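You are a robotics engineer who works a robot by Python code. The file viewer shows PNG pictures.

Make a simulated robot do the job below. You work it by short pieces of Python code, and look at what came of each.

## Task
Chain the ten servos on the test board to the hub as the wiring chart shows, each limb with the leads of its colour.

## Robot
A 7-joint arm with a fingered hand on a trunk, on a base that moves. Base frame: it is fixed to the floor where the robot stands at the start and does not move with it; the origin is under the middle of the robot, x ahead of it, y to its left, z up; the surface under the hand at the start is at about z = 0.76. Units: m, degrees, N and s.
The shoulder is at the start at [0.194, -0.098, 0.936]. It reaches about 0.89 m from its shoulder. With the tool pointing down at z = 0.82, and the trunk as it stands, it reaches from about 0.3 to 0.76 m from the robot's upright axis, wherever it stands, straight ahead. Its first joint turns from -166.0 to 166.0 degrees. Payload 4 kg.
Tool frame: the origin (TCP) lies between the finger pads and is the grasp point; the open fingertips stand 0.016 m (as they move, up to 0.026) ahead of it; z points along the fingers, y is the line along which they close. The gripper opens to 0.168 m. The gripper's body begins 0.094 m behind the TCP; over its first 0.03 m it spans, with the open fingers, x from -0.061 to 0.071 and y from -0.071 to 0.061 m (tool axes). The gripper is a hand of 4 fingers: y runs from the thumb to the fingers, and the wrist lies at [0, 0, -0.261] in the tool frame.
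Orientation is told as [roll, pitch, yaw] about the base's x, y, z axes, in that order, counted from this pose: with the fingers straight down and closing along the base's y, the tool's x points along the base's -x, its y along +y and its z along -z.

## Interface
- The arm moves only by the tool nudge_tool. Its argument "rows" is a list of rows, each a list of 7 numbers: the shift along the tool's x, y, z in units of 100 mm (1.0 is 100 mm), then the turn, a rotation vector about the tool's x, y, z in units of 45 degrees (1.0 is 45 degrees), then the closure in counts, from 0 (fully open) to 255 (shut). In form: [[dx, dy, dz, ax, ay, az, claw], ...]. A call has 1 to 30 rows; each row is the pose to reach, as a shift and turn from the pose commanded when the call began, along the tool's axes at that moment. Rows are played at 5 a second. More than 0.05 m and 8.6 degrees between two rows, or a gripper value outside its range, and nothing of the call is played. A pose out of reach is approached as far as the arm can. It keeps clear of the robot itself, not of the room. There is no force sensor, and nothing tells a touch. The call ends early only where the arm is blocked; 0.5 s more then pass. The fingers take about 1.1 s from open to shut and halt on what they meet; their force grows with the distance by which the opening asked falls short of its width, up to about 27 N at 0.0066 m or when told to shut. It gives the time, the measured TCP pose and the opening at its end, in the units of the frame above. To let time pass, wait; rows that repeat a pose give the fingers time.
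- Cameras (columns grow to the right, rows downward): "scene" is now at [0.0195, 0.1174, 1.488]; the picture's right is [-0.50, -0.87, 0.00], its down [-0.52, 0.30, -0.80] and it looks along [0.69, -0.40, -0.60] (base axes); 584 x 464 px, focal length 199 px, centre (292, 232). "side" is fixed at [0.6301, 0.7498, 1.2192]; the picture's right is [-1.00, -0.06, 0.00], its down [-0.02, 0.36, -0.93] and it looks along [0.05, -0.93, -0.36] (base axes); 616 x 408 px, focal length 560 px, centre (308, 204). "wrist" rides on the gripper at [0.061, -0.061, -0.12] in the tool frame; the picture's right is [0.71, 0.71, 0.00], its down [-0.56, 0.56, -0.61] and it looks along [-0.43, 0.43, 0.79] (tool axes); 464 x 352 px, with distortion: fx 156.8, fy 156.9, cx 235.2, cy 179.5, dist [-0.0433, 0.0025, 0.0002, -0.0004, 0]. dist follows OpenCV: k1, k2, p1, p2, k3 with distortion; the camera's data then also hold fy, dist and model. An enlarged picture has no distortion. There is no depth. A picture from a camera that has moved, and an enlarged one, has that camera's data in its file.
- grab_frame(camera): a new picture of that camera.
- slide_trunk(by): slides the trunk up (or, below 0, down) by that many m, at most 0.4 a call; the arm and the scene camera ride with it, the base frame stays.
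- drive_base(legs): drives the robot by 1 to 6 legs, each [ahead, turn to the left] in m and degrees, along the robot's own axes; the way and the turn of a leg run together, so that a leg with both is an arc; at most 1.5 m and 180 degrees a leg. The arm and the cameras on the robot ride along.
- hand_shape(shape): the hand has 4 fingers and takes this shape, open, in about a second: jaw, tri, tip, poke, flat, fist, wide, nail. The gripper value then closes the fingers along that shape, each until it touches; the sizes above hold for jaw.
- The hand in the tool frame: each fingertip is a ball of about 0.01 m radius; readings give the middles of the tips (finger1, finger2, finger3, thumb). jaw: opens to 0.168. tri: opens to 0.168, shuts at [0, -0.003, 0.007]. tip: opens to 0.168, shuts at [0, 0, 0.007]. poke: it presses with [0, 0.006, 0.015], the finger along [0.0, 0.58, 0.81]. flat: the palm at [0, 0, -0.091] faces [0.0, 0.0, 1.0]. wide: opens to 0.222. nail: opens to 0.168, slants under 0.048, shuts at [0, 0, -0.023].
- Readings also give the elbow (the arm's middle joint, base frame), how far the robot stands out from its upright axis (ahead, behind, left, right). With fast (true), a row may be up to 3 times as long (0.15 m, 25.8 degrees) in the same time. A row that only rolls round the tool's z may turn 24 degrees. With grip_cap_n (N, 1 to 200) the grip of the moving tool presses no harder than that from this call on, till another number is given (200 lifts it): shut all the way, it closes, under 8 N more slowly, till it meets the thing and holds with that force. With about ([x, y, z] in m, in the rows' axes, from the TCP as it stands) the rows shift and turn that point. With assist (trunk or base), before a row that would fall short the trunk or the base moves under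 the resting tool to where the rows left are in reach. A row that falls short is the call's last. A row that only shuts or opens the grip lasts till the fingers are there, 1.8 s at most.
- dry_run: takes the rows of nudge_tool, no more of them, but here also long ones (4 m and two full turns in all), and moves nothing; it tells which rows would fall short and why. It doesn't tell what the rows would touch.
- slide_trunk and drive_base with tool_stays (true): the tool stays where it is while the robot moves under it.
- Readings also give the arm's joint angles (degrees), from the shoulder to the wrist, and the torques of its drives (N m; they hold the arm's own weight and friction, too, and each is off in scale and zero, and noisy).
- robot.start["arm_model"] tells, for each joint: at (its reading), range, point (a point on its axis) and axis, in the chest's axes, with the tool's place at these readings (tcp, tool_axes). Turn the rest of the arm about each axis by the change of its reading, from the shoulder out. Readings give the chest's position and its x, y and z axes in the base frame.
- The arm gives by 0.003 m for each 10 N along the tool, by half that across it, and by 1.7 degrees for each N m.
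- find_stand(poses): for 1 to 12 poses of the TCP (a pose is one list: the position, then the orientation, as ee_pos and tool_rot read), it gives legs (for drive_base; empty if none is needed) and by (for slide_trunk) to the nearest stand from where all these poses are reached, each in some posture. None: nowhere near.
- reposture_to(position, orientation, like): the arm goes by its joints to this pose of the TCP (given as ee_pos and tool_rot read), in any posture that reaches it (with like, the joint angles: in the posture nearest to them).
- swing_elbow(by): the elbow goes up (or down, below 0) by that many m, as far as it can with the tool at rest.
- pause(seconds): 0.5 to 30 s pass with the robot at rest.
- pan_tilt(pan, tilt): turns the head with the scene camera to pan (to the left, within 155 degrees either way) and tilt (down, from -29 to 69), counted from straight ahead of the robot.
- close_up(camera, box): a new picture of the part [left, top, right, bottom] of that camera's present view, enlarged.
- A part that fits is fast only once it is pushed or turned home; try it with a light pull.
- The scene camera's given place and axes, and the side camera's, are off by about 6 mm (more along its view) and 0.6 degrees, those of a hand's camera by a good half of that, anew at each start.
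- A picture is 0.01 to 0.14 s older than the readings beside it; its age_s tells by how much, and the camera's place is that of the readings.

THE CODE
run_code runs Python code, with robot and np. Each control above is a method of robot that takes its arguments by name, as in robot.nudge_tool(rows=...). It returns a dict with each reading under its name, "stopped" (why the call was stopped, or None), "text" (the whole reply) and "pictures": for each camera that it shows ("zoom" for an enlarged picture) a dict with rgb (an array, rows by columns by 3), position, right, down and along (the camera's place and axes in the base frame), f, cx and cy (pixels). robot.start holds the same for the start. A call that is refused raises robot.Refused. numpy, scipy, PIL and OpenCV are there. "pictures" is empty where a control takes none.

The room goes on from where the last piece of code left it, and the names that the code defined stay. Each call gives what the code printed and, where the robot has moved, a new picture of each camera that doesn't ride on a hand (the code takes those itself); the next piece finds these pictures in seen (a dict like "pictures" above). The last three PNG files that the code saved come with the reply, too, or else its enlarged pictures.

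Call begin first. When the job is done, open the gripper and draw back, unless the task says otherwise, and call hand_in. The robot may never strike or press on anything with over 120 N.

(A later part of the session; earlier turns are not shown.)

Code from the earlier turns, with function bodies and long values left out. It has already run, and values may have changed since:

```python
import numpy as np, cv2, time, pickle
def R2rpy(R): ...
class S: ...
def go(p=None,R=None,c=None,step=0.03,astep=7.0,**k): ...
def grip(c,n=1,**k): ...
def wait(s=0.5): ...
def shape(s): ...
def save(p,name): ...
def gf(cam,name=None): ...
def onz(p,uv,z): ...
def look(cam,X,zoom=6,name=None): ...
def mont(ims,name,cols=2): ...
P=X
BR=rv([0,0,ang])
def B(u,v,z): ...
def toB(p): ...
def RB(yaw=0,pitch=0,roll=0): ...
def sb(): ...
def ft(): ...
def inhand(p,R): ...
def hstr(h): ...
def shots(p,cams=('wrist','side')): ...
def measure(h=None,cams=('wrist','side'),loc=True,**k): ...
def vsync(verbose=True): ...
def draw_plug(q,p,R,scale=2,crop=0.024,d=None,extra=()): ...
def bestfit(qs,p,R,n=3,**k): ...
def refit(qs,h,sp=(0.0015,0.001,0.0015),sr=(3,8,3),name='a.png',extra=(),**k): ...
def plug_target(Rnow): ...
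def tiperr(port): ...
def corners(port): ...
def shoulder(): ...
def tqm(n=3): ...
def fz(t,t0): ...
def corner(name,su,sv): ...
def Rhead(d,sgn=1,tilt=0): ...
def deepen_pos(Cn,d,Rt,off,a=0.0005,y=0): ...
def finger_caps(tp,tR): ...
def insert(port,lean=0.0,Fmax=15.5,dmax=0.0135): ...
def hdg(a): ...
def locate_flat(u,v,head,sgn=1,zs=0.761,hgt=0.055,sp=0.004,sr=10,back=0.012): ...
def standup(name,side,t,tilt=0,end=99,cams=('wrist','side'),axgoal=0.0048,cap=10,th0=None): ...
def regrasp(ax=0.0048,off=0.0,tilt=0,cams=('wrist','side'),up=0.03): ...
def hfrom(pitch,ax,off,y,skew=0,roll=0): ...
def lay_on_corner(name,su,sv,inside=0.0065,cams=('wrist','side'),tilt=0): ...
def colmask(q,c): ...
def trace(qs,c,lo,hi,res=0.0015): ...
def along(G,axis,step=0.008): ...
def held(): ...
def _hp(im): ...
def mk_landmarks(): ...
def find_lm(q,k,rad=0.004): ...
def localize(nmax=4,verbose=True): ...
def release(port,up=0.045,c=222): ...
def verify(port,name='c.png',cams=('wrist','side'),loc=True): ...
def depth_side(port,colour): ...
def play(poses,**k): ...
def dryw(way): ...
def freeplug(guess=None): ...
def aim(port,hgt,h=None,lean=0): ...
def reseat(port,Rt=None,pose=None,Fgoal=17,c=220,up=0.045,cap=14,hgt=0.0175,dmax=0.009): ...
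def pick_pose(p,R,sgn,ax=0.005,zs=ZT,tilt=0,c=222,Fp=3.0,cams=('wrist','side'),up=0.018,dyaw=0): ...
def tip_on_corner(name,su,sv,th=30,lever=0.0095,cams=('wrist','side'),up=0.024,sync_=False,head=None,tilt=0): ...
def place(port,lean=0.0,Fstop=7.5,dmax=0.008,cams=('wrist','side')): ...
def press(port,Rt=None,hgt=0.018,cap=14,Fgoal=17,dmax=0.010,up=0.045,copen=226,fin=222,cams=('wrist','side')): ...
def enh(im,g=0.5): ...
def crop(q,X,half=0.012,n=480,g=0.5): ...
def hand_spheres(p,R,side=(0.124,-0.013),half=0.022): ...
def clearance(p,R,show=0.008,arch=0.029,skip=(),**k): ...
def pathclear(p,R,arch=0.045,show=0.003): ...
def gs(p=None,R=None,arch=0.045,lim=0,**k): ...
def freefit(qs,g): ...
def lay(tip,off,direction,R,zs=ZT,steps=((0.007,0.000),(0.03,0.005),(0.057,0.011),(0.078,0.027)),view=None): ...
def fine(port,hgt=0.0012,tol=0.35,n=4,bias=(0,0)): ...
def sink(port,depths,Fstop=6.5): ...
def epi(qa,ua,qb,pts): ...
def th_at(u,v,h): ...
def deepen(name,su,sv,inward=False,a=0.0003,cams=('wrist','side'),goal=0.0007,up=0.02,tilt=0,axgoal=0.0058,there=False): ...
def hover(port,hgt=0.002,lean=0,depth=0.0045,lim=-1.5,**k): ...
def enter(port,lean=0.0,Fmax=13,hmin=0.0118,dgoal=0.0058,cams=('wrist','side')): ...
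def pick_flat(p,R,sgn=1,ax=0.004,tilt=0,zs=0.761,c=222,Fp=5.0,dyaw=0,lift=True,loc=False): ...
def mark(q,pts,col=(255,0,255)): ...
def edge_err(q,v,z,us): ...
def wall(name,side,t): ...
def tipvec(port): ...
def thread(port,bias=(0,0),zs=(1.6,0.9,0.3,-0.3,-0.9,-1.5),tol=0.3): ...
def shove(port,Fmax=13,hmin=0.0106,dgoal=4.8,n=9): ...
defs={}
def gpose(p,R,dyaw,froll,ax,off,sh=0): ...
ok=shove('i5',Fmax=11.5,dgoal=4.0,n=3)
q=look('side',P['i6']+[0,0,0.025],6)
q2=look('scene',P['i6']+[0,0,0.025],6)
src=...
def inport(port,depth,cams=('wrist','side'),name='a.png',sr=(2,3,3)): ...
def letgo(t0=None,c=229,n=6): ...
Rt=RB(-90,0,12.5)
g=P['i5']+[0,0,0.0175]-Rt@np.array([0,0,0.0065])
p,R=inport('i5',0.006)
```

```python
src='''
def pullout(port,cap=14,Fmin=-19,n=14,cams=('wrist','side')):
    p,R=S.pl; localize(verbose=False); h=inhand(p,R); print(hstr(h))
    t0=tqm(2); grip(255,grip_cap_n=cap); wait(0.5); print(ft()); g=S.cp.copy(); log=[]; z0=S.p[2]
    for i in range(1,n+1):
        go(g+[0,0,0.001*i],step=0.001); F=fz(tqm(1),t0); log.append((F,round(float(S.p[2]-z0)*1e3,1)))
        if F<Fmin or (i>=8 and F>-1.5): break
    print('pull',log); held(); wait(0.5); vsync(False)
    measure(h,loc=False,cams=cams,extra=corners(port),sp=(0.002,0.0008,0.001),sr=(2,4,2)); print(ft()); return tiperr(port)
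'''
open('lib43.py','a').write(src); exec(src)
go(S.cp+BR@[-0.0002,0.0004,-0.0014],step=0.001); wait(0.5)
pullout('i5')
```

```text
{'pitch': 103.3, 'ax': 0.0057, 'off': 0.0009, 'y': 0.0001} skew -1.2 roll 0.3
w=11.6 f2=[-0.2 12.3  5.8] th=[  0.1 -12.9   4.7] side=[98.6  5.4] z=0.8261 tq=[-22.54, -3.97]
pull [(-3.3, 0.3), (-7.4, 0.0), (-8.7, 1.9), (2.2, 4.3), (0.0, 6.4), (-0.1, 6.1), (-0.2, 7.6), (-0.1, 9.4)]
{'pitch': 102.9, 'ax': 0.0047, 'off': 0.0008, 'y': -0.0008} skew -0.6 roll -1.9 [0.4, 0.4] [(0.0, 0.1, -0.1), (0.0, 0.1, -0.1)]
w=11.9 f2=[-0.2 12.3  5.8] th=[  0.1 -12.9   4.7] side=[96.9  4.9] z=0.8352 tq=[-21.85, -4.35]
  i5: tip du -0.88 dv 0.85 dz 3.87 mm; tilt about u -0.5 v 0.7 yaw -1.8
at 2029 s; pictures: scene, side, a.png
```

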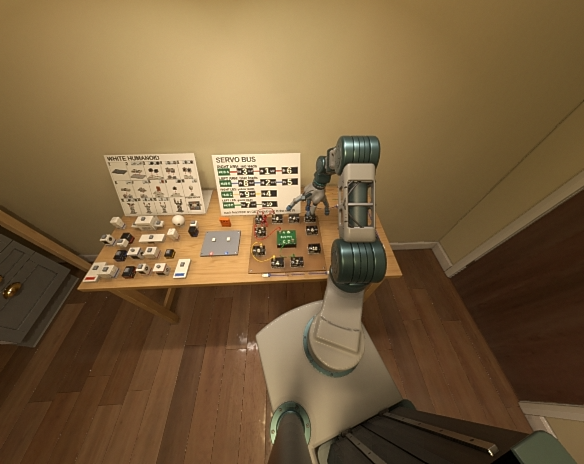

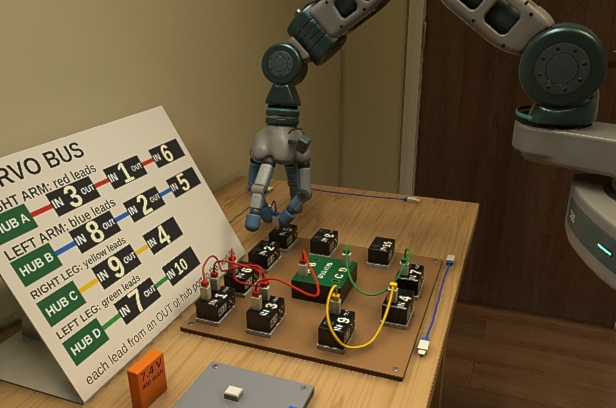

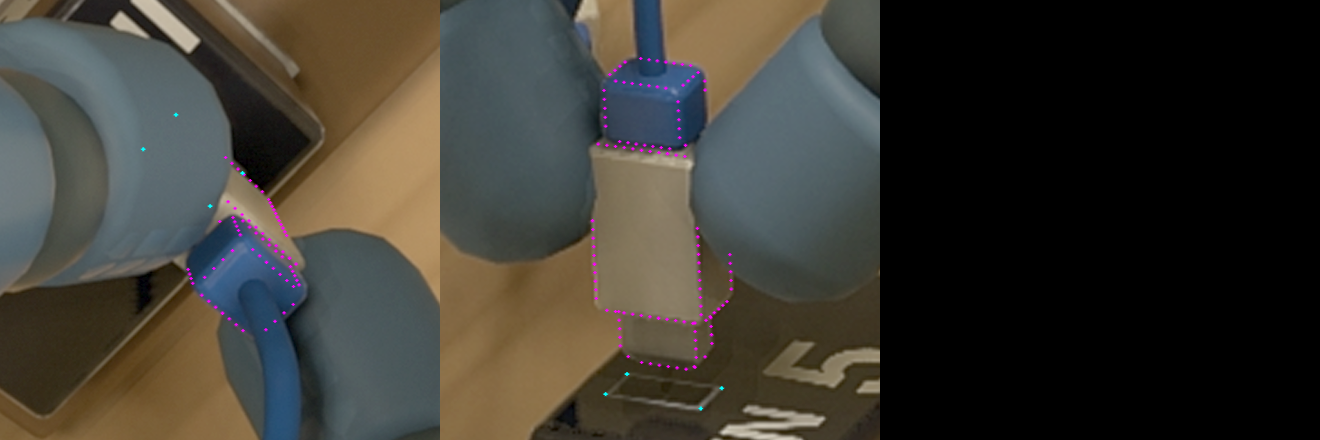

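```python
e,F=thread('i5',bias=(0,0.8)); print(e,F)
if F<5 and abs(e[0])<1 and abs(e[1]-0.8)<1:
    ok=shove('i5',Fmax=11,dgoal=4.5); print(ok,S.depth,ft())
```

```text
thread [(0.2, 1.0, 1.5, -0.0), (-0.2, 1.0, 0.4, 0.4), (-0.2, 1.0, 0.4, 0.4), (0.5, 0.1, -0.4, 0.7), (0.5, 0.9, -0.8, 2.0), (0.4, 0.9, -1.0, 2.8)]
{'pitch': 102.5, 'ax': 0.0047, 'off': 0.0009, 'y': -0.0007} skew -0.2 roll -2.0 [0.38, 0.39] [(0.0, 0.0, -0.0)]
  i5: tip du 0.53 dv 1.11 dz -0.99 mm; tilt about u 0.4 v -0.2 yaw 0.0
[ 0.5333  1.1077 -0.9883] 2.8
shove [(4.7, 1.7), (5.8, 2.0), (7.7, 2.5), (8.7, 2.7), (10.7, 3.4), (9.5, 4.2), (8.3, 6.2)]
{'pitch': 102.7, 'ax': 0.0038, 'off': 0.0007, 'y': -0.0009} skew 0.0 roll -2.4 [0.43, 0.35] [(0.0, 0.1, -0.1), (0.1, 0.2, -0.1)]
  i5: tip du 0.22 dv 1.03 dz -5.23 mm; tilt about u 0.2 v -0.6 yaw -0.5
True 0.005228133884155772 w=12.6 f2=[ 0.3 11.7  5.2] th=[  0.2 -13.8   4.9] side=[96.9  4.9] z=0.8251 tq=[-17.5, -3.26]
at 2047 s; pictures: scene, side, a.png
```

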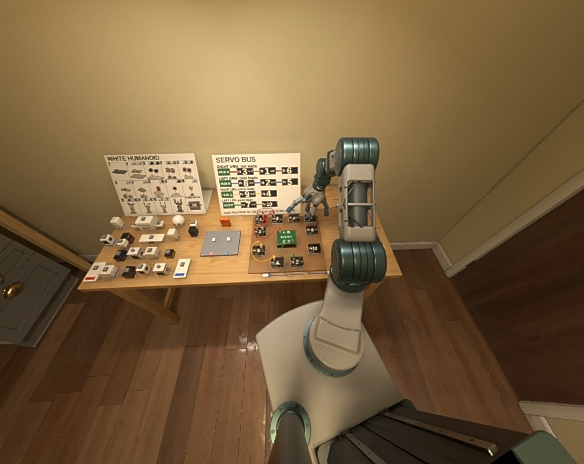

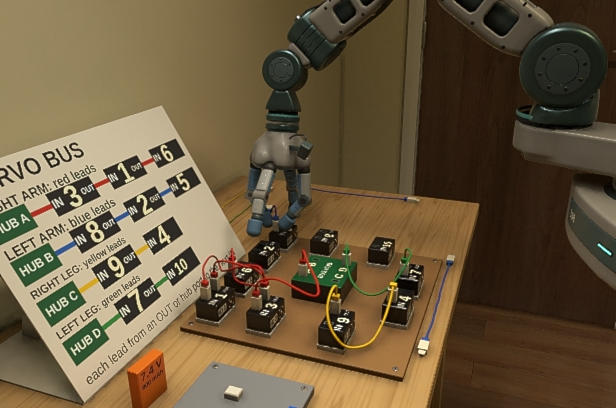

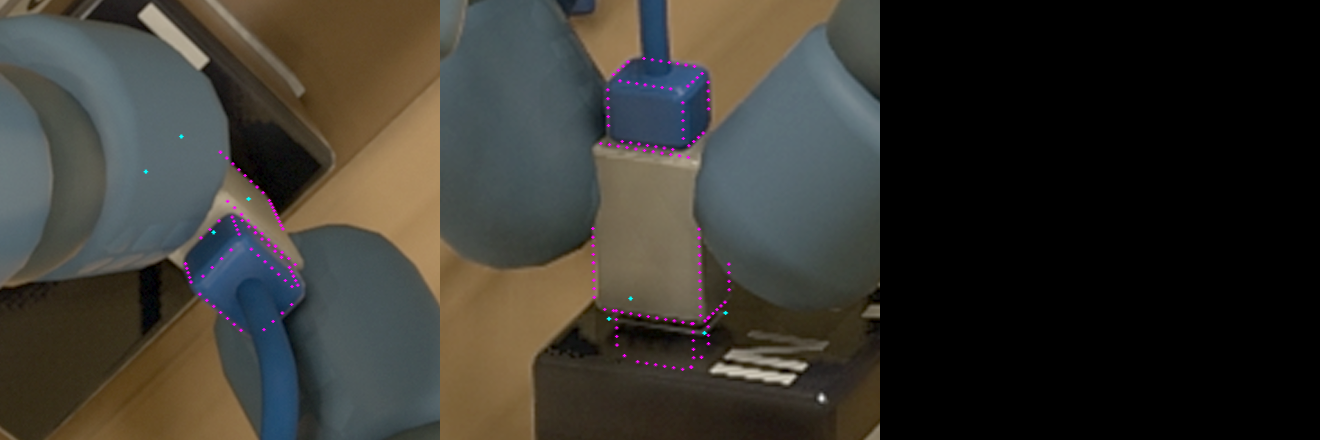

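```python
letgo(c=222)
go(S.cp+[0,0,0.05],step=0.005); gs(B(0.10,-0.16,0.92),RB(-90),step=0.01); wait(0.5)
shape('jaw'); 
for c_ in (180,210,220,226,232,238,244,255):
    grip(c_,grip_cap_n=5); wait(0.5); print(c_,S.r['grip_width'],(np.array(S.r['fingertips'])*1e3).round(1).tolist())
grip(215); wait(0.5)
a=gf('wrist'); b=look('side',S.p,4); mont([a,b],'a.png')
```

```text
ease [5.9, 3.3, 1.1]
w=20.5 f2=[-0.5 19.8  6.5] th=[  0.3 -20.2   6.9] side=[123.8 -11.5] z=0.8251 tq=[-22.07, -4.31]
180 0.0495 [[34.1, 0.0, 6.7], [-0.2, 34.0, 6.5], [-34.2, 0.0, 7.0], [0.0, -34.5, 7.1]]
210 0.0293 [[23.5, -0.2, 6.7], [-0.2, 24.8, 6.7], [-25.5, -0.3, 6.0], [0.7, -24.0, 7.5]]
220 0.0241 [[21.4, 0.3, 7.3], [0.2, 21.2, 5.6], [-20.7, 0.1, 7.3], [0.5, -20.3, 5.9]]
226 0.0197 [[17.8, 0.1, 5.8], [0.7, 18.1, 6.7], [-18.6, -0.1, 5.7], [0.4, -19.1, 5.0]]
232 0.0155 [[16.1, -0.7, 6.6], [0.1, 16.6, 7.3], [-17.0, 0.6, 7.1], [0.3, -17.6, 7.5]]
238 0.012 [[15.0, 0.2, 7.1], [0.5, 15.0, 6.4], [-15.9, -0.6, 7.2], [-0.7, -15.2, 6.4]]
244 0.0094 [[10.6, -0.2, 5.4], [-0.7, 10.7, 5.0], [-11.1, -0.3, 5.8], [-0.5, -12.1, 5.1]]
255 0.0001 [[9.7, 0.2, 7.7], [-0.6, 10.2, 7.7], [-10.7, -0.1, 7.6], [0.1, -10.0, 7.8]]
at 2073 s; pictures: scene, side, a.png
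```

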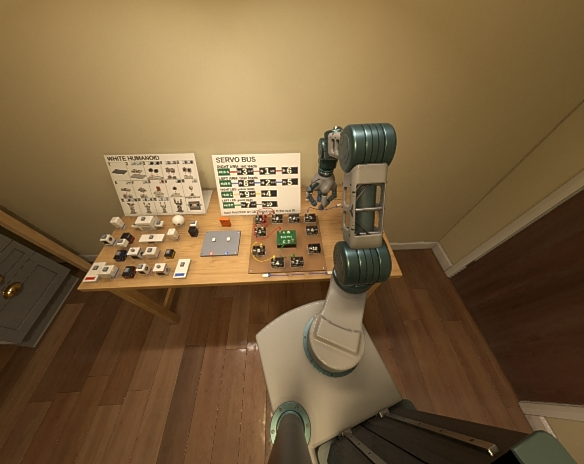

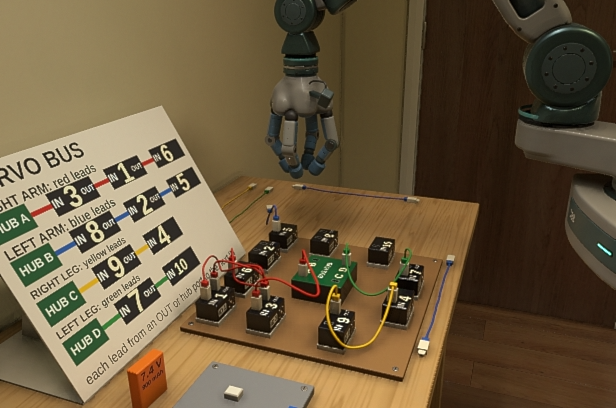

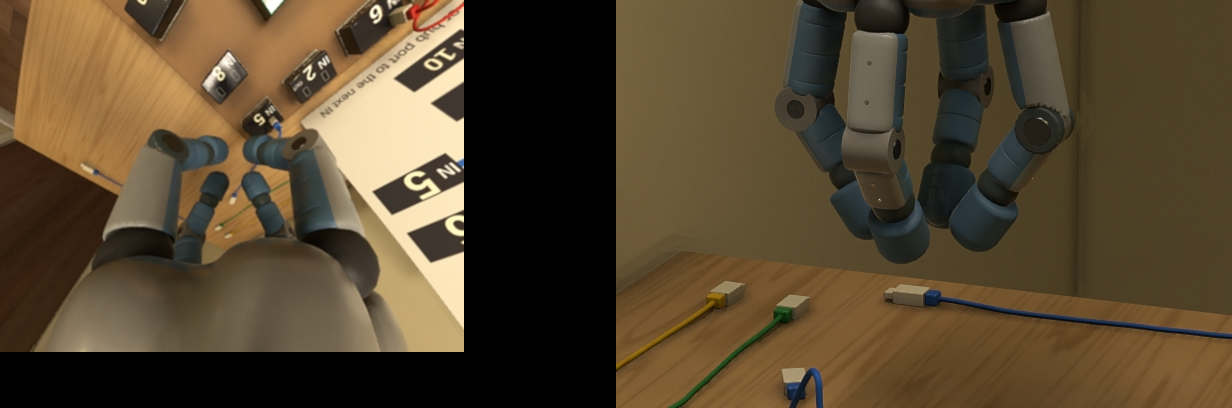

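```python
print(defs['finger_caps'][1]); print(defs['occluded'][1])
go(P['i5']+[0,0,0.075],RB(-90),c=210,step=0.008); wait(0.5); vsync()
X=P['i5']+[0,0,0.025]
a=look('wrist',X,2.5); b=look('side',X,6); c=look('scene',X,6); mont([a,b,c],'a.png',3)
G=trace([a,b],'blue',(0.11,-0.22,0.78),(0.2,-0.10,0.86)); print(along(G,1).round(4))
```

```text
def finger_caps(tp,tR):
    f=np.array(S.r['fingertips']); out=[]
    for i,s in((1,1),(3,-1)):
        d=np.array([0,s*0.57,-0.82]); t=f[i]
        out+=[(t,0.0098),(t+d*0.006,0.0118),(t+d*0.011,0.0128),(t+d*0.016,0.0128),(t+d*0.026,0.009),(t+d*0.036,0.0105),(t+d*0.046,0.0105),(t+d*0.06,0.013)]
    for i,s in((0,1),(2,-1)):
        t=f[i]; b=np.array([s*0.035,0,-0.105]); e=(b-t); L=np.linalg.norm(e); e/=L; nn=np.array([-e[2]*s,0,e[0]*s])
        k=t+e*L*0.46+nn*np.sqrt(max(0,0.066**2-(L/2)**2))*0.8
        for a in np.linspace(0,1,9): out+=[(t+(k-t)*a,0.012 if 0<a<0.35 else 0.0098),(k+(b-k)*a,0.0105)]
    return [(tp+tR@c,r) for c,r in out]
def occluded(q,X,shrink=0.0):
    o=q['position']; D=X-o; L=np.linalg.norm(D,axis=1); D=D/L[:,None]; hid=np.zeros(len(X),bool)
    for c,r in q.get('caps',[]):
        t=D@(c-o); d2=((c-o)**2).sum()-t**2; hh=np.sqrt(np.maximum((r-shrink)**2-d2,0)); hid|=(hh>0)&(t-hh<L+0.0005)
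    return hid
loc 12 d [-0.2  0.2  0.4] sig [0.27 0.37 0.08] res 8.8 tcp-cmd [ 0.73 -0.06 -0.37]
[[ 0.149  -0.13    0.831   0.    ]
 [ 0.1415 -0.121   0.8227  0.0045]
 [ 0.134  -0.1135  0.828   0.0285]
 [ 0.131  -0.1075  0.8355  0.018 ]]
at 2075 s; pictures: scene, side, a.png
```

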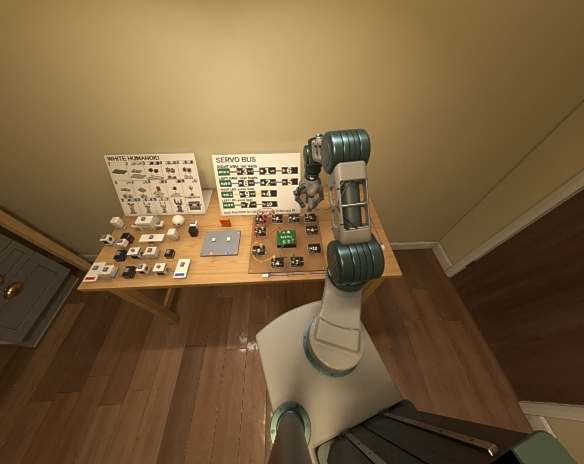

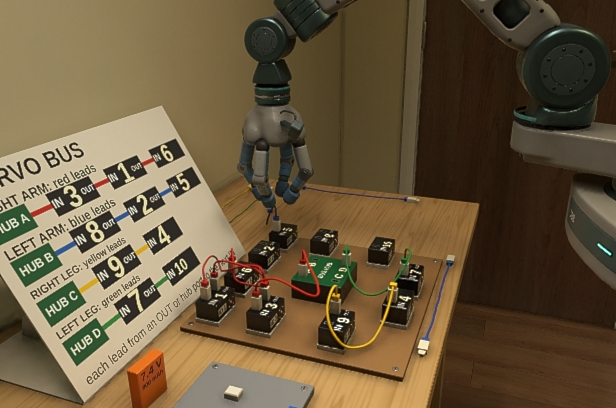

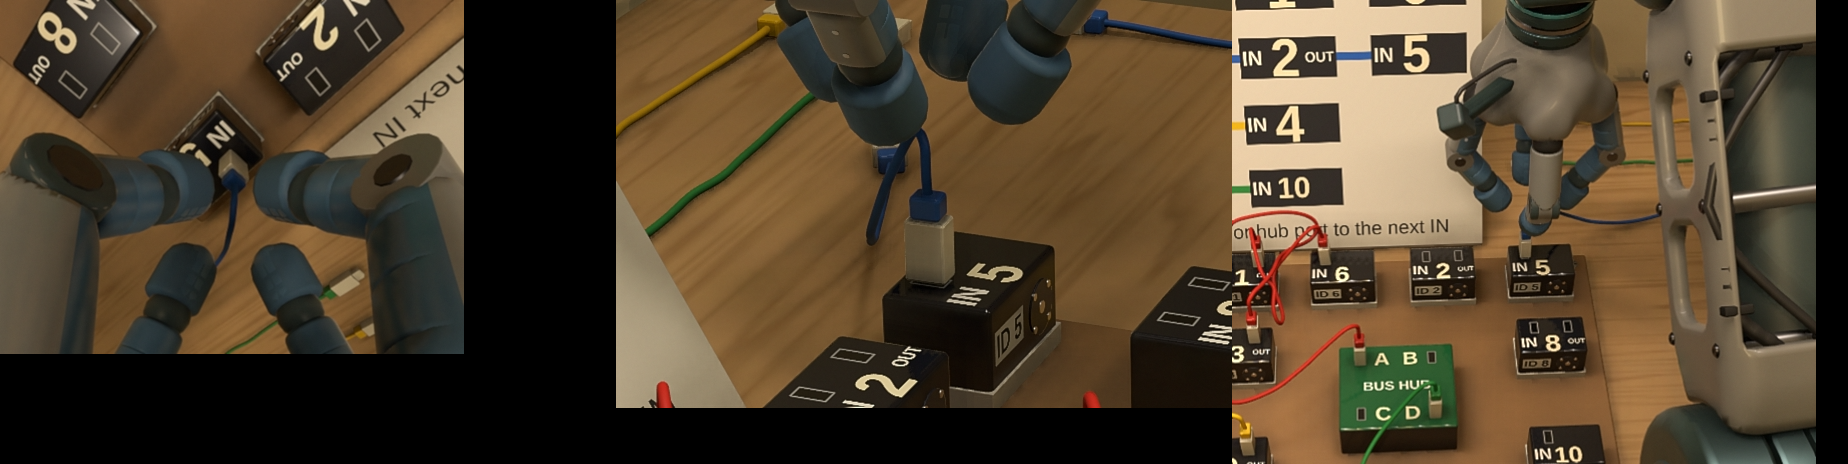

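```python
src='''
_caps_tip=finger_caps if '_caps_tip' not in globals() else _caps_tip
_hs_tip=hand_spheres if '_hs_tip' not in globals() else _hs_tip
def isjaw(): return abs(S.r['fingertips'][0][0])<0.06
def finger_caps(tp,tR):
    if not isjaw(): return _caps_tip(tp,tR)
    f=np.array(S.r['fingertips']); out=[]
    for i,a in enumerate(([1,0],[0,1],[-1,0],[0,-1])):
        d=np.array([a[0]*0.57,a[1]*0.57,-0.82]); t=f[i]
        out+=[(t,0.0098),(t+d*0.006,0.0118),(t+d*0.011,0.0128),(t+d*0.016,0.0128),(t+d*0.026,0.009),(t+d*0.036,0.0105),(t+d*0.046,0.0105),(t+d*0.06,0.013)]
    return [(tp+tR@c,r) for c,r in out]
def hand_spheres(p,R,side=(0.124,-0.013),half=0.022):
    if abs(side[0])>0.06: return _hs_tip(p,R,side,half)
    out=[]
    for s in(1,-1):
        for n,a,hf in(('side%+d'%s,np.array([s,0,0.]),side[0]),('pinch%+d'%s,np.array([0,s,0.]),half)):
            t=a*hf+[0,0,0.007]; d=a*0.55+[0,0,-0.83]; out+=[(n,t,0.0095)]+[(n,t+d*l,0.013) for l in np.arange(0.009,0.07,0.01)]
    out+=[('palm',np.array([0,0,-0.135]),0.06),('cam',np.array([0.066,-0.066,-0.13]),0.035),('wrist',np.array([0,0,-0.26]),0.06)]
    return [(n,p+R@c,r) for n,c,r in out]
def ft4(): return f'w={S.r["grip_width"]*1e3:.1f} {(np.array(S.r["fingertips"])*1e3).round(1).tolist()}'
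'''
open('lib44.py','w').write(src); exec(src)
Rt=RB(-90); g=P['i5']+BR@[0,0.0005,0.0175]-Rt@np.array([0,0,0.0065])
go(g+[0,0,0.02],Rt,c=215,step=0.004); wait(0.5); vsync(); go(g,step=0.003); wait(0.5); vsync()
p,R=inport('i5',0.0055); print(toB(S.p+S.R@[0,0,0.0065])-toB(p)); sb(); print(ft4())
b=look('side',X,6); a=look('wrist',X,3); mont([a,b],'b.png')
```

```text
loc 11 d [-0.3  0.8 -1.3] sig [0.23 0.21 0.07] res 10.3 tcp-cmd [-0.05 -0.34  0.01]
loc 10 d [ 0.3 -0.2 -0.2] sig [0.19 0.17 0.06] res 11.2 tcp-cmd [-0.08  0.39 -0.96]
inport [0.36, 0.3]  i5: tip du -0.30 dv 0.76 dz -5.24 mm; tilt about u 0.2 v -0.1 yaw 2.3
[0.0002 0.0002 0.0048]
t 2080.0 B [ 0.1322 -0.1108  0.8263] cmdB [ 0.1322 -0.1108  0.8263] rotB [  0.    0.  -89.6] w 0.0268 q [35.8, -25.6, 45.0, 91.0, -0.1, 44.0, 6.8]
w=26.8 [[22.8, 0.1, 6.9], [-0.4, 22.7, 7.2], [-23.3, -0.3, 7.9], [-0.1, -22.8, 6.5]]
at 2080 s; pictures: scene, side, a.png, b.png
```

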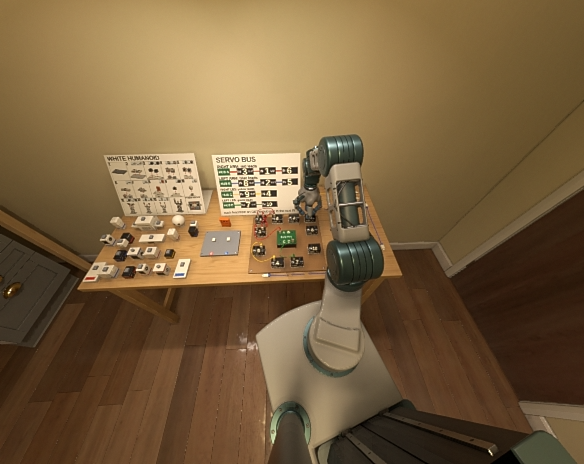

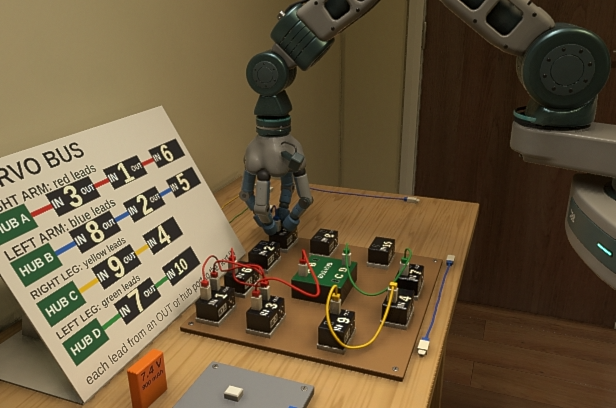

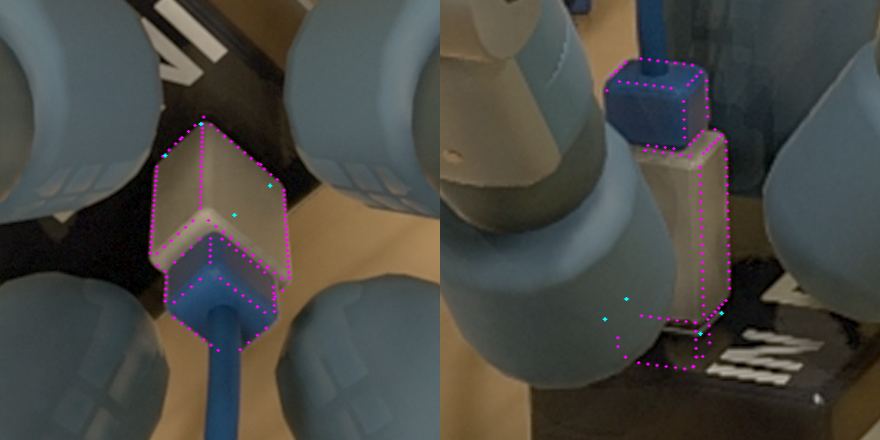

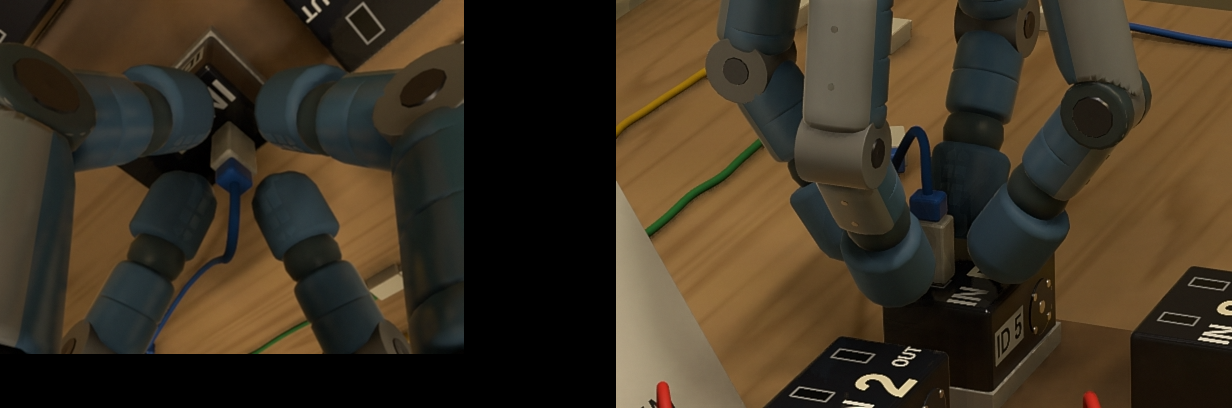

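```python
go(S.cp+[0,0,0.0008],step=0.001); wait(0.5); localize(verbose=False); h=inhand(p,R); print(hstr(h)); rel0=(S.p-P['i5'])@BR; print('hand-port before',rel0)
t0=tqm(2); grip(226); grip(255,grip_cap_n=14); wait(0.5); print(ft4(),fz(tqm(1),t0)); localize(); print('hand-port',(S.p-P['i5'])@BR)
g=S.cp.copy(); log=[]; z0=S.p[2]
for i in range(1,12):
    go(g+[0,0,0.001*i],step=0.001); F=fz(tqm(1),t0); log.append((F,round(float(S.p[2]-z0)*1e3,1)))
    if F<-19 or (i>=9 and F>-1.5): break
print('pull',log,ft4()); wait(0.5); vsync(); print('hand-port',(S.p-P['i5'])@BR)
measure(h,loc=False,cams=('wrist','side'),extra=corners('i5'),sp=(0.001,0.0006,0.0006),sr=(2,2,2)); tiperr('i5')
```

```text
{'pitch': 89.8, 'ax': 0.0048, 'off': -0.0002, 'y': -0.0003} skew 0.0 roll 1.9
hand-port before [-0.0001  0.0009  0.0231]
w=18.5 [[11.9, 0.2, 3.0], [-0.1, 12.4, 3.8], [-11.9, 0.5, 4.0], [0.5, -15.0, 4.9]] -0.8
loc 10 d [ 0.3 -0.2 -0.2] sig [0.19 0.17 0.06] res 11.1 tcp-cmd [ 0.21  0.29 -0.74]
hand-port [0.0001 0.0012 0.0231]
pull [(-6.1, 0.4), (-7.8, -0.2), (-8.6, 0.2), (3.1, 5.7), (1.9, 5.7), (0.5, 7.3), (0.3, 6.9), (0.2, 9.0), (0.2, 10.1)] w=17.9 [[11.6, -0.5, 3.7], [-0.1, 12.4, 3.8], [-11.8, -0.2, 4.9], [0.4, -15.1, 5.8]]
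loc 11 d [ 0.1  0.4 -0.5] sig [0.24 0.18 0.07] res 10.2 tcp-cmd [-0.19  0.27  0.02]
hand-port [-0.0003  0.0012  0.0329]
{'pitch': 89.0, 'ax': 0.0051, 'off': -0.0001, 'y': -0.0013} skew 2.6 roll 2.0 [0.28, 0.32] [(0.0, 0.2, -0.9), (0.0, 0.1, -0.9)]
  i5: tip du -0.77 dv 1.47 dz 4.32 mm; tilt about u 1.1 v -2.6 yaw 2.3
at 2096 s; pictures: scene, side, a.png
```

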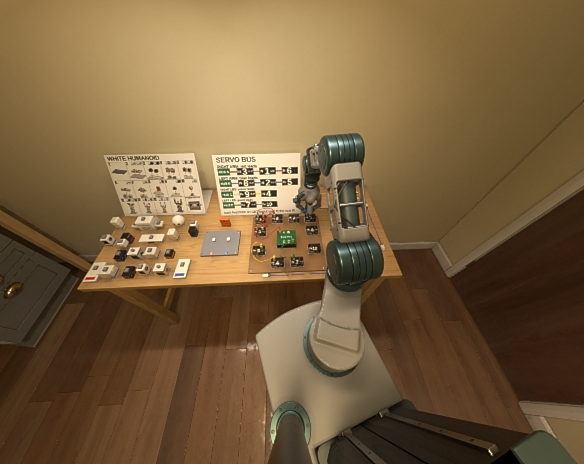

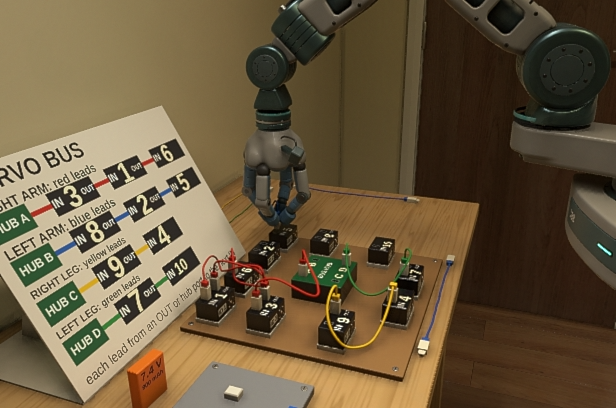

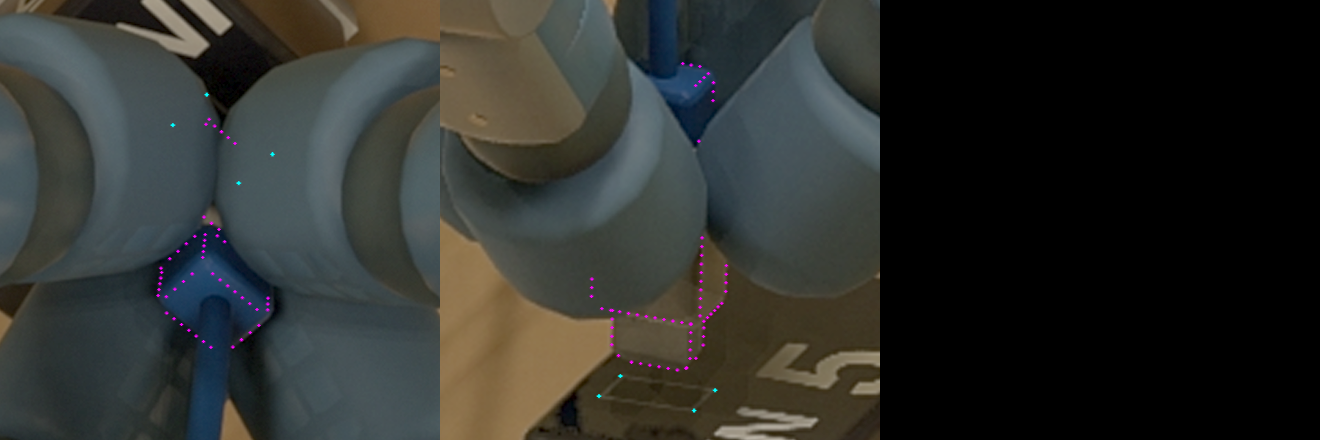

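```python
go(S.cp+[0,0,0.005],step=0.003); pt,Rt=aim('o2',0.009); gs(pt,Rt,step=0.004,astep=2); 
pt,Rt=aim('o2',0.0025); go(pt,Rt,step=0.002); wait(0.5); vsync(); print(ft4())
measure(loc=False,extra=corners('o2'),sp=(0.0007,0.0005,0.0005),sr=(1.5,2,1.5)); tiperr('o2'); sb()
q=look('side',B(0.18,-0.2,0.78),5); save(enh(q['rgb'],0.7),'b.png')
```

```text
loc 12 d [-0.4  1.   0.3] sig [0.18 0.14 0.07] res 22.0 tcp-cmd [-0.22  0.24 -0.12]
w=17.9 [[12.0, 1.1, 4.0], [-0.1, 12.4, 3.8], [-11.8, -0.2, 4.9], [0.4, -15.1, 5.8]]
{'pitch': 88.7, 'ax': 0.0056, 'off': -0.0001, 'y': -0.0014} skew 1.7 roll 1.6 [0.3, 0.2] [(0.4, 0.7, -1.0), (0.4, 1.0, -1.1)]
  o2: tip du -0.67 dv 0.52 dz 1.85 mm; tilt about u 0.5 v 0.9 yaw -0.3
t 2101.2 B [ 0.1338 -0.0551  0.8341] cmdB [ 0.1338 -0.0551  0.8341] rotB [ -2.7  -0.9 -91.9] w 0.0179 q [29.4, -24.3, 46.8, 85.6, 0.3, 50.3, 13.9]
at 2101 s; pictures: scene, side, a.png, b.png
```

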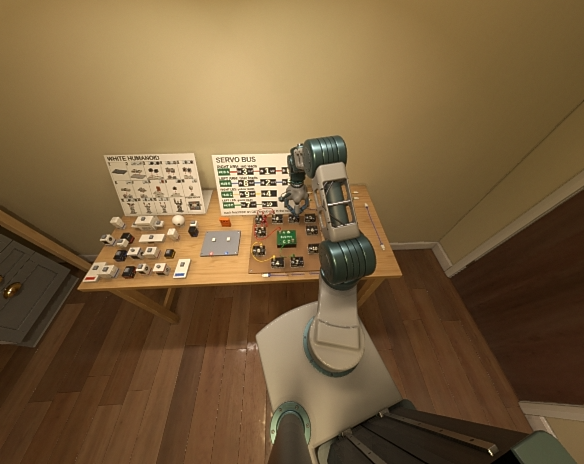

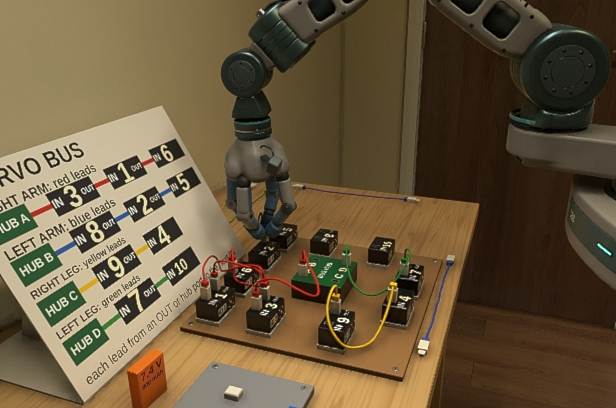

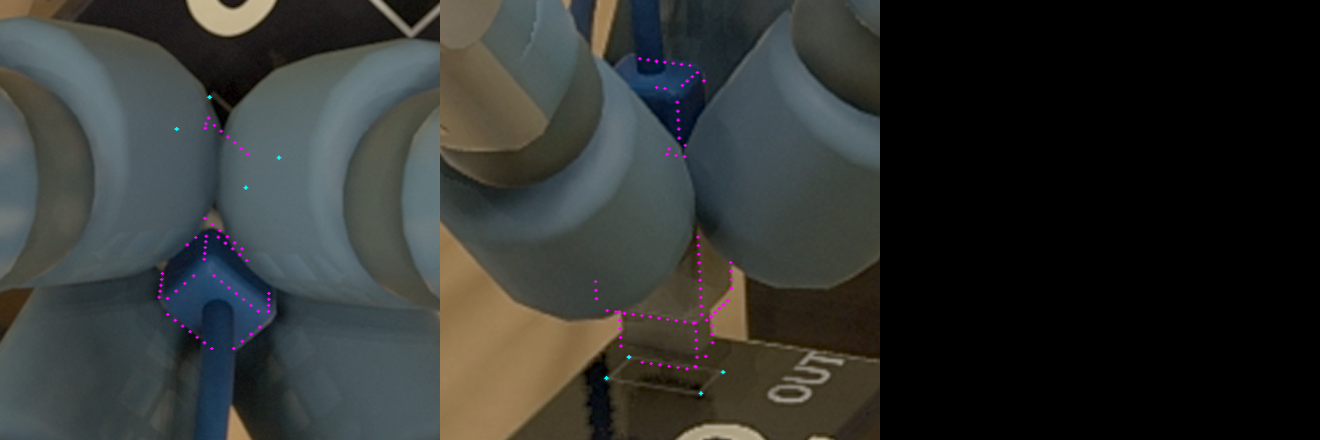

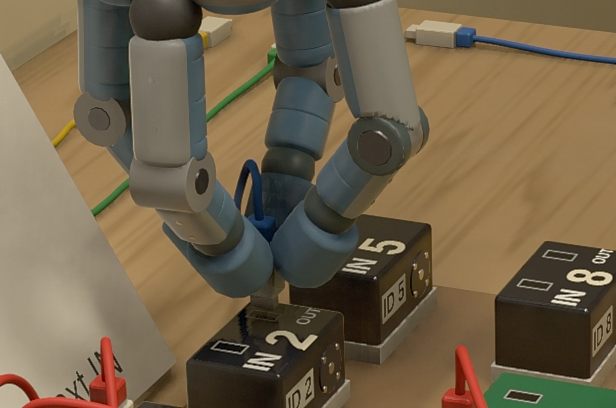

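```python
S.h=(S.h[0]-S.h[1][:,0]*0.0004,S.h[1]); hj=S.h
e,F=thread('o2',bias=(0,0.8)); print(e,F,(S.p-P['o2'])@BR); sb()
```

```text
thread [(0.8, 1.1, 0.9, 0.0), (-0.0, 0.3, 0.4, -0.1), (-0.1, 0.6, 0.8, 1.0), (0.0, 1.7, -0.3, 2.7), (-0.0, 0.7, -0.8, 3.0), (0.2, 0.8, -1.6, 5.3)]
{'pitch': 89.2, 'ax': 0.0052, 'off': -0.0005, 'y': -0.0009} skew 2.8 roll 1.0 [0.32, 0.2] [(0.0, 0.1, -0.0)]
  o2: tip du 0.97 dv 0.12 dz -1.59 mm; tilt about u -0.6 v -0.7 yaw -0.5
[ 0.9729  0.1171 -1.5865] 5.3 [0.0021 0.001  0.027 ]
t 2117.6 B [ 0.1344 -0.0546  0.8303] cmdB [ 0.1342 -0.0553  0.8287] rotB [ -2.1  -1.4 -91.4] w 0.0177 q [29.2, -24.6, 47.2, 86.0, 1.2, 49.2, 13.3]
at 2118 s; pictures: scene, side, a.png
```

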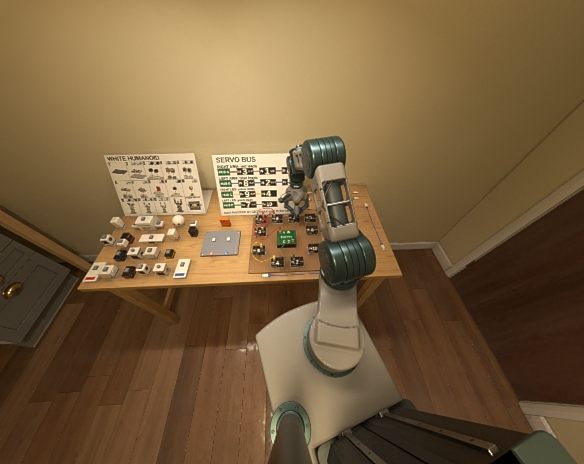

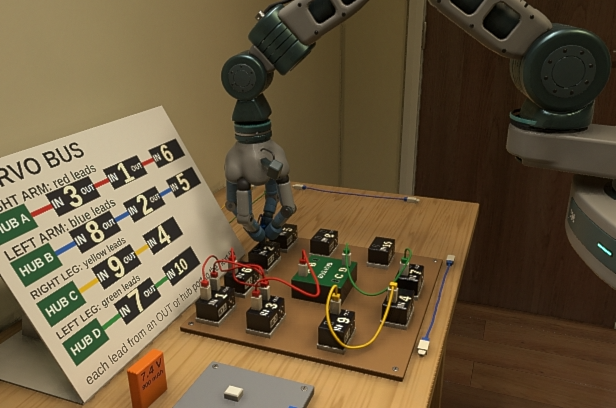

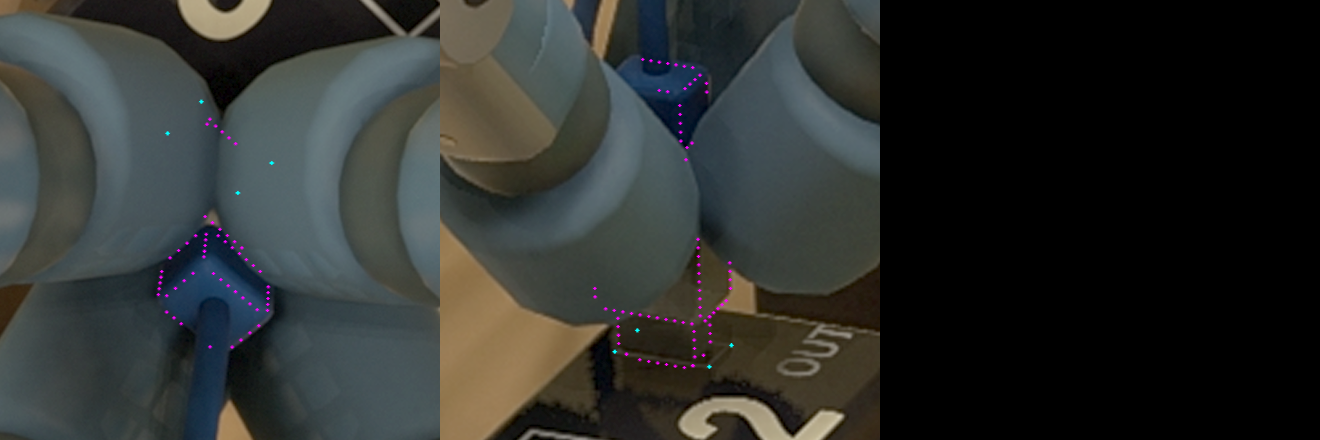

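```python
p0=S.cp+BR@[-0.0005,0,0]; log=[]
for i in range(1,14):
    go(p0-[0,0,0.001*i],step=0.001); F=fz(tqm(1),S.t0); localize(verbose=False); r=(S.p-P['o2'])@BR*1e3; log.append((F,r.round(1).tolist()))
    if F>17 or r[2]<19.5: break
print(log,ft4())
b=look('side',P['o2']+[0,0,0.01],6); save(enh(b['rgb'],0.6),'b.png')
```

```text
[(6.4, [1.7, 1.0, 26.6]), (6.3, [1.8, 0.7, 26.3]), (8.8, [1.5, 0.9, 25.9]), (9.5, [1.8, 0.9, 25.9]), (10.1, [1.8, 0.4, 25.6]), (12.8, [1.7, 0.6, 25.2]), (11.5, [1.4, 0.8, 24.1]), (8.6, [1.6, 0.8, 20.8]), (9.6, [1.3, 0.9, 20.8]), (12.4, [1.3, 0.9, 20.6]), (15.0, [1.4, 0.9, 20.4]), (17.9, [1.5, 0.9, 20.2])] w=19.0 [[11.3, 0.3, 3.1], [0.5, 11.6, 4.6], [-10.8, 0.5, 2.5], [0.1, -14.9, 4.1]]
at 2133 s; pictures: scene, side, b.png
```

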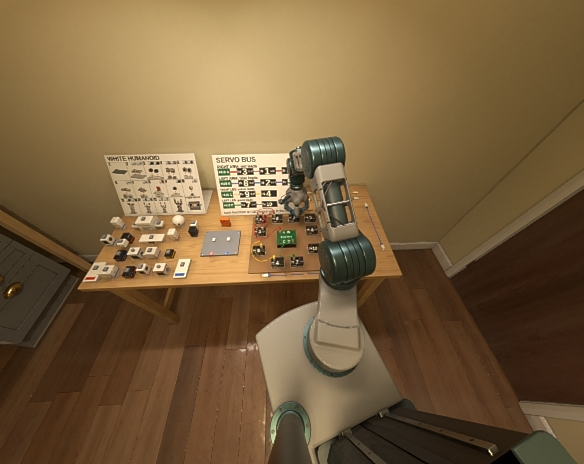

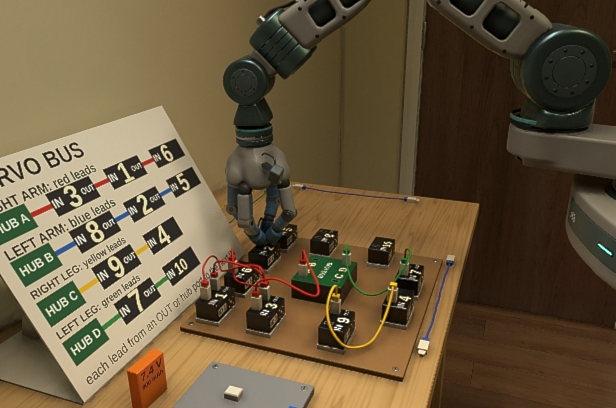

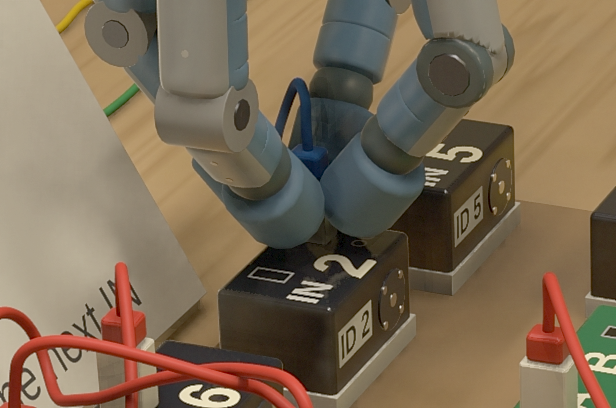

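```python
go(S.cp+[0,0,0.003],step=0.001); letgo(c=210); S.used.add('o2')
go(S.cp+[0,0,0.055],step=0.004); wait(0.5); print(verify('o2'))
a=look('wrist',B(0.19,-0.2,0.77),1.5); b=look('side',B(0.18,-0.2,0.78),5); mont([a,b],'b.png')
```

```text
ease [6.5, 5.8, 2.8, 2.1, -1.7]
w=28.6 f2=[ 0.  24.2  6.6] th=[ -0.3 -24.    6.9] side=[24.5  7.4] z=0.8259 tq=[-22.09, -4.4]
verify [0.38, 0.38]  o2: tip du -0.19 dv 1.21 dz -6.65 mm; tilt about u 1.9 v -0.5 yaw 0.9
True
at 2146 s; pictures: scene, side, c.png, b.png
```

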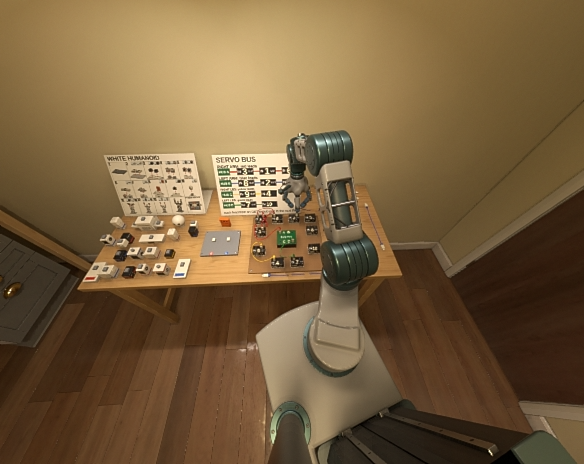

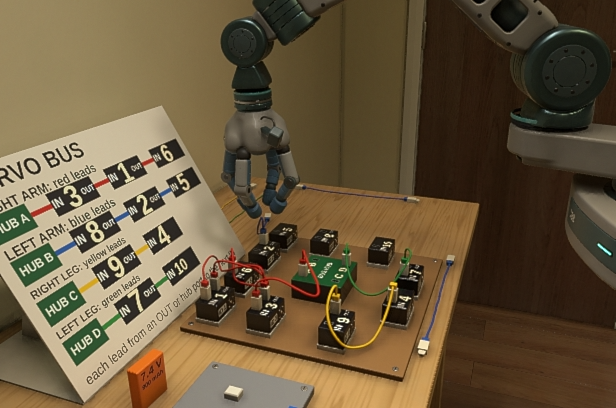

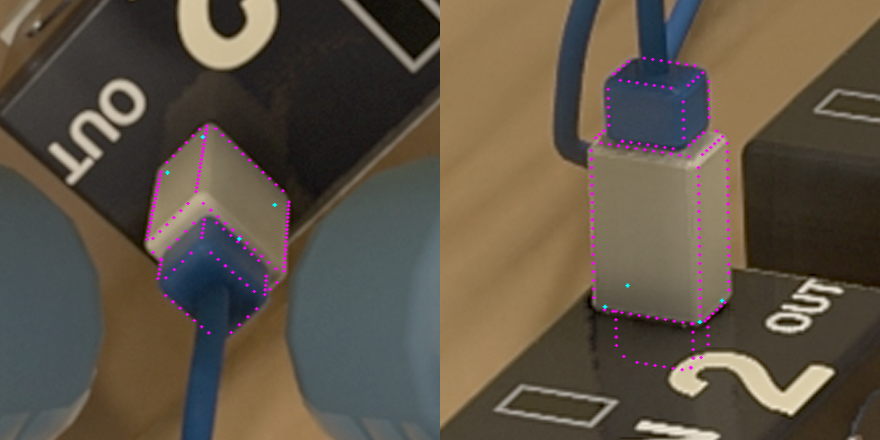

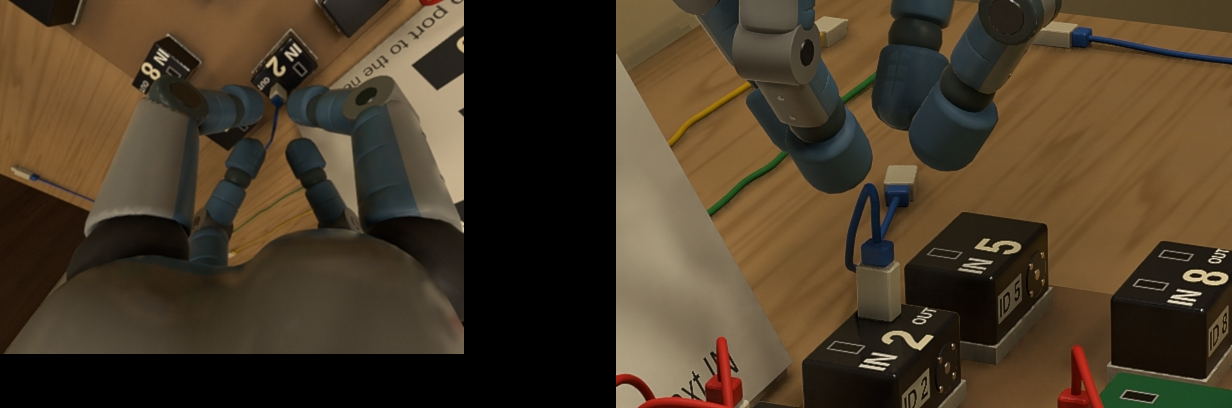

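```python
X=onz(b,(901-616,179),0.767); print(toB(X))
go(S.cp+[0,0,0.03],step=0.008); go(B(0.17,-0.22,0.91),RB(-70),step=0.012); shape('tip'); grip(212); wait(0.5)
u,v,_=toB(X)
p,R=locate_flat(u,v,-70,-1,0.761,0.055,sp=0.006,sr=14); sb()
```

```text
[ 0.2143 -0.2505  0.767 ]
found B [ 0.2155 -0.2515  0.765 ] heading -71.4 down -0.1 roll 0.1 wide [0.948 0.318 0.002] [0.38] [(0.0, 0.1, -0.0), (0.0, 0.1, -0.0)]
t 2158.4 B [ 0.2247 -0.2558  0.8153] cmdB [ 0.2251 -0.2556  0.816 ] rotB [ -0.3  -0.1 -69.7] w 0.0289 q [35.9, -9.1, 70.3, 44.1, 0.4, 65.8, -30.2]
at 2158 s; pictures: scene, side, a.png
```

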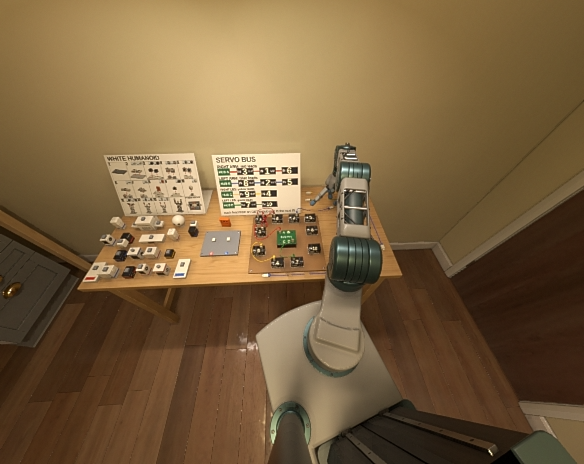

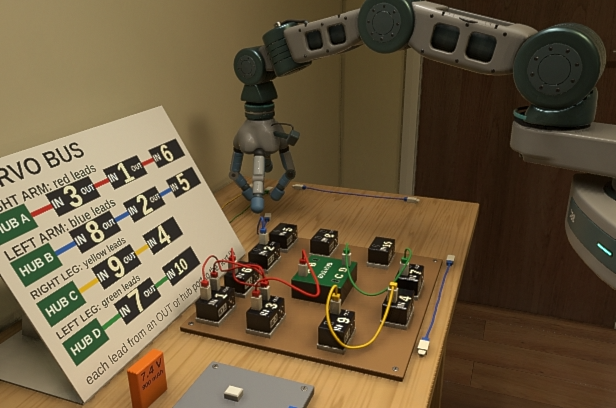

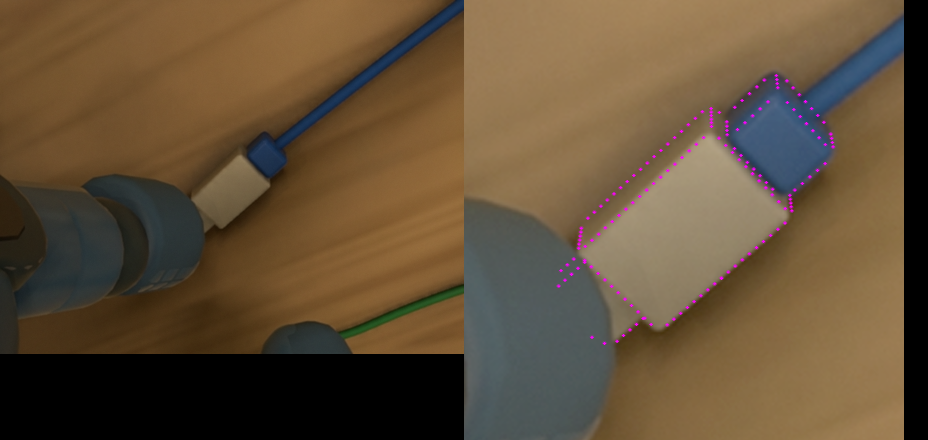

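```python
ok=pick_flat(p,R,-1,ax=0.0035,zs=0.761,Fp=7,loc=True); print(ok); sb()
if ok:
    Cn,d=corner('5',1,-1); Rt=Rhead(d,-1); print(R2rpy(BR.T@Rt),toB(Cn))
    print(pathclear(B(0.19,-0.225,0.83),RB(-66)))
```

```text
{}
localize: nothing seen
seen B [ 0.2158 -0.2525  0.765 ] heading -70.6 down -0.5 roll -0.0 wide [ 0.943  0.332 -0.   ] [0.41] [(0.0, 0.0, -0.0)]
down -0.0034 9.6 w=21.9 f2=[-0.7 20.   6.6] th=[  1.  -20.3   7.3] side=[122.4 -13.1] z=0.7773 tq=[-20.37, -3.59]
w=8.1 f2=[ 0.6 14.5  7.6] th=[  0.6 -12.9   8. ] side=[117.8  -8.1] z=0.7780 tq=[-20.6, -3.19]
w=7.0 f2=[ 0.6 14.5  7.6] th=[  0.6 -12.9   8. ] side=[110.4  -2.6] z=0.7937 tq=[-26.1, -5.05]
{'pitch': -1.2, 'ax': 0.0024, 'off': 0.0065, 'y': -0.0003} skew -1.9 roll 0.5 [0.4] [(0.1, 0.1, -0.0)]
True
t 2171.5 B [ 0.2154 -0.2485  0.791 ] cmdB [ 0.2146 -0.2492  0.7921] rotB [ -0.4  -0.2 -70.7] w 0.007 q [39.1, -13.8, 69.9, 50.3, 0.4, 60.1, -27.6]
[  0.   0. -45.] [ 0.1428 -0.1522  0.8032]
{}
at 2172 s; pictures: scene, side, a.png
```

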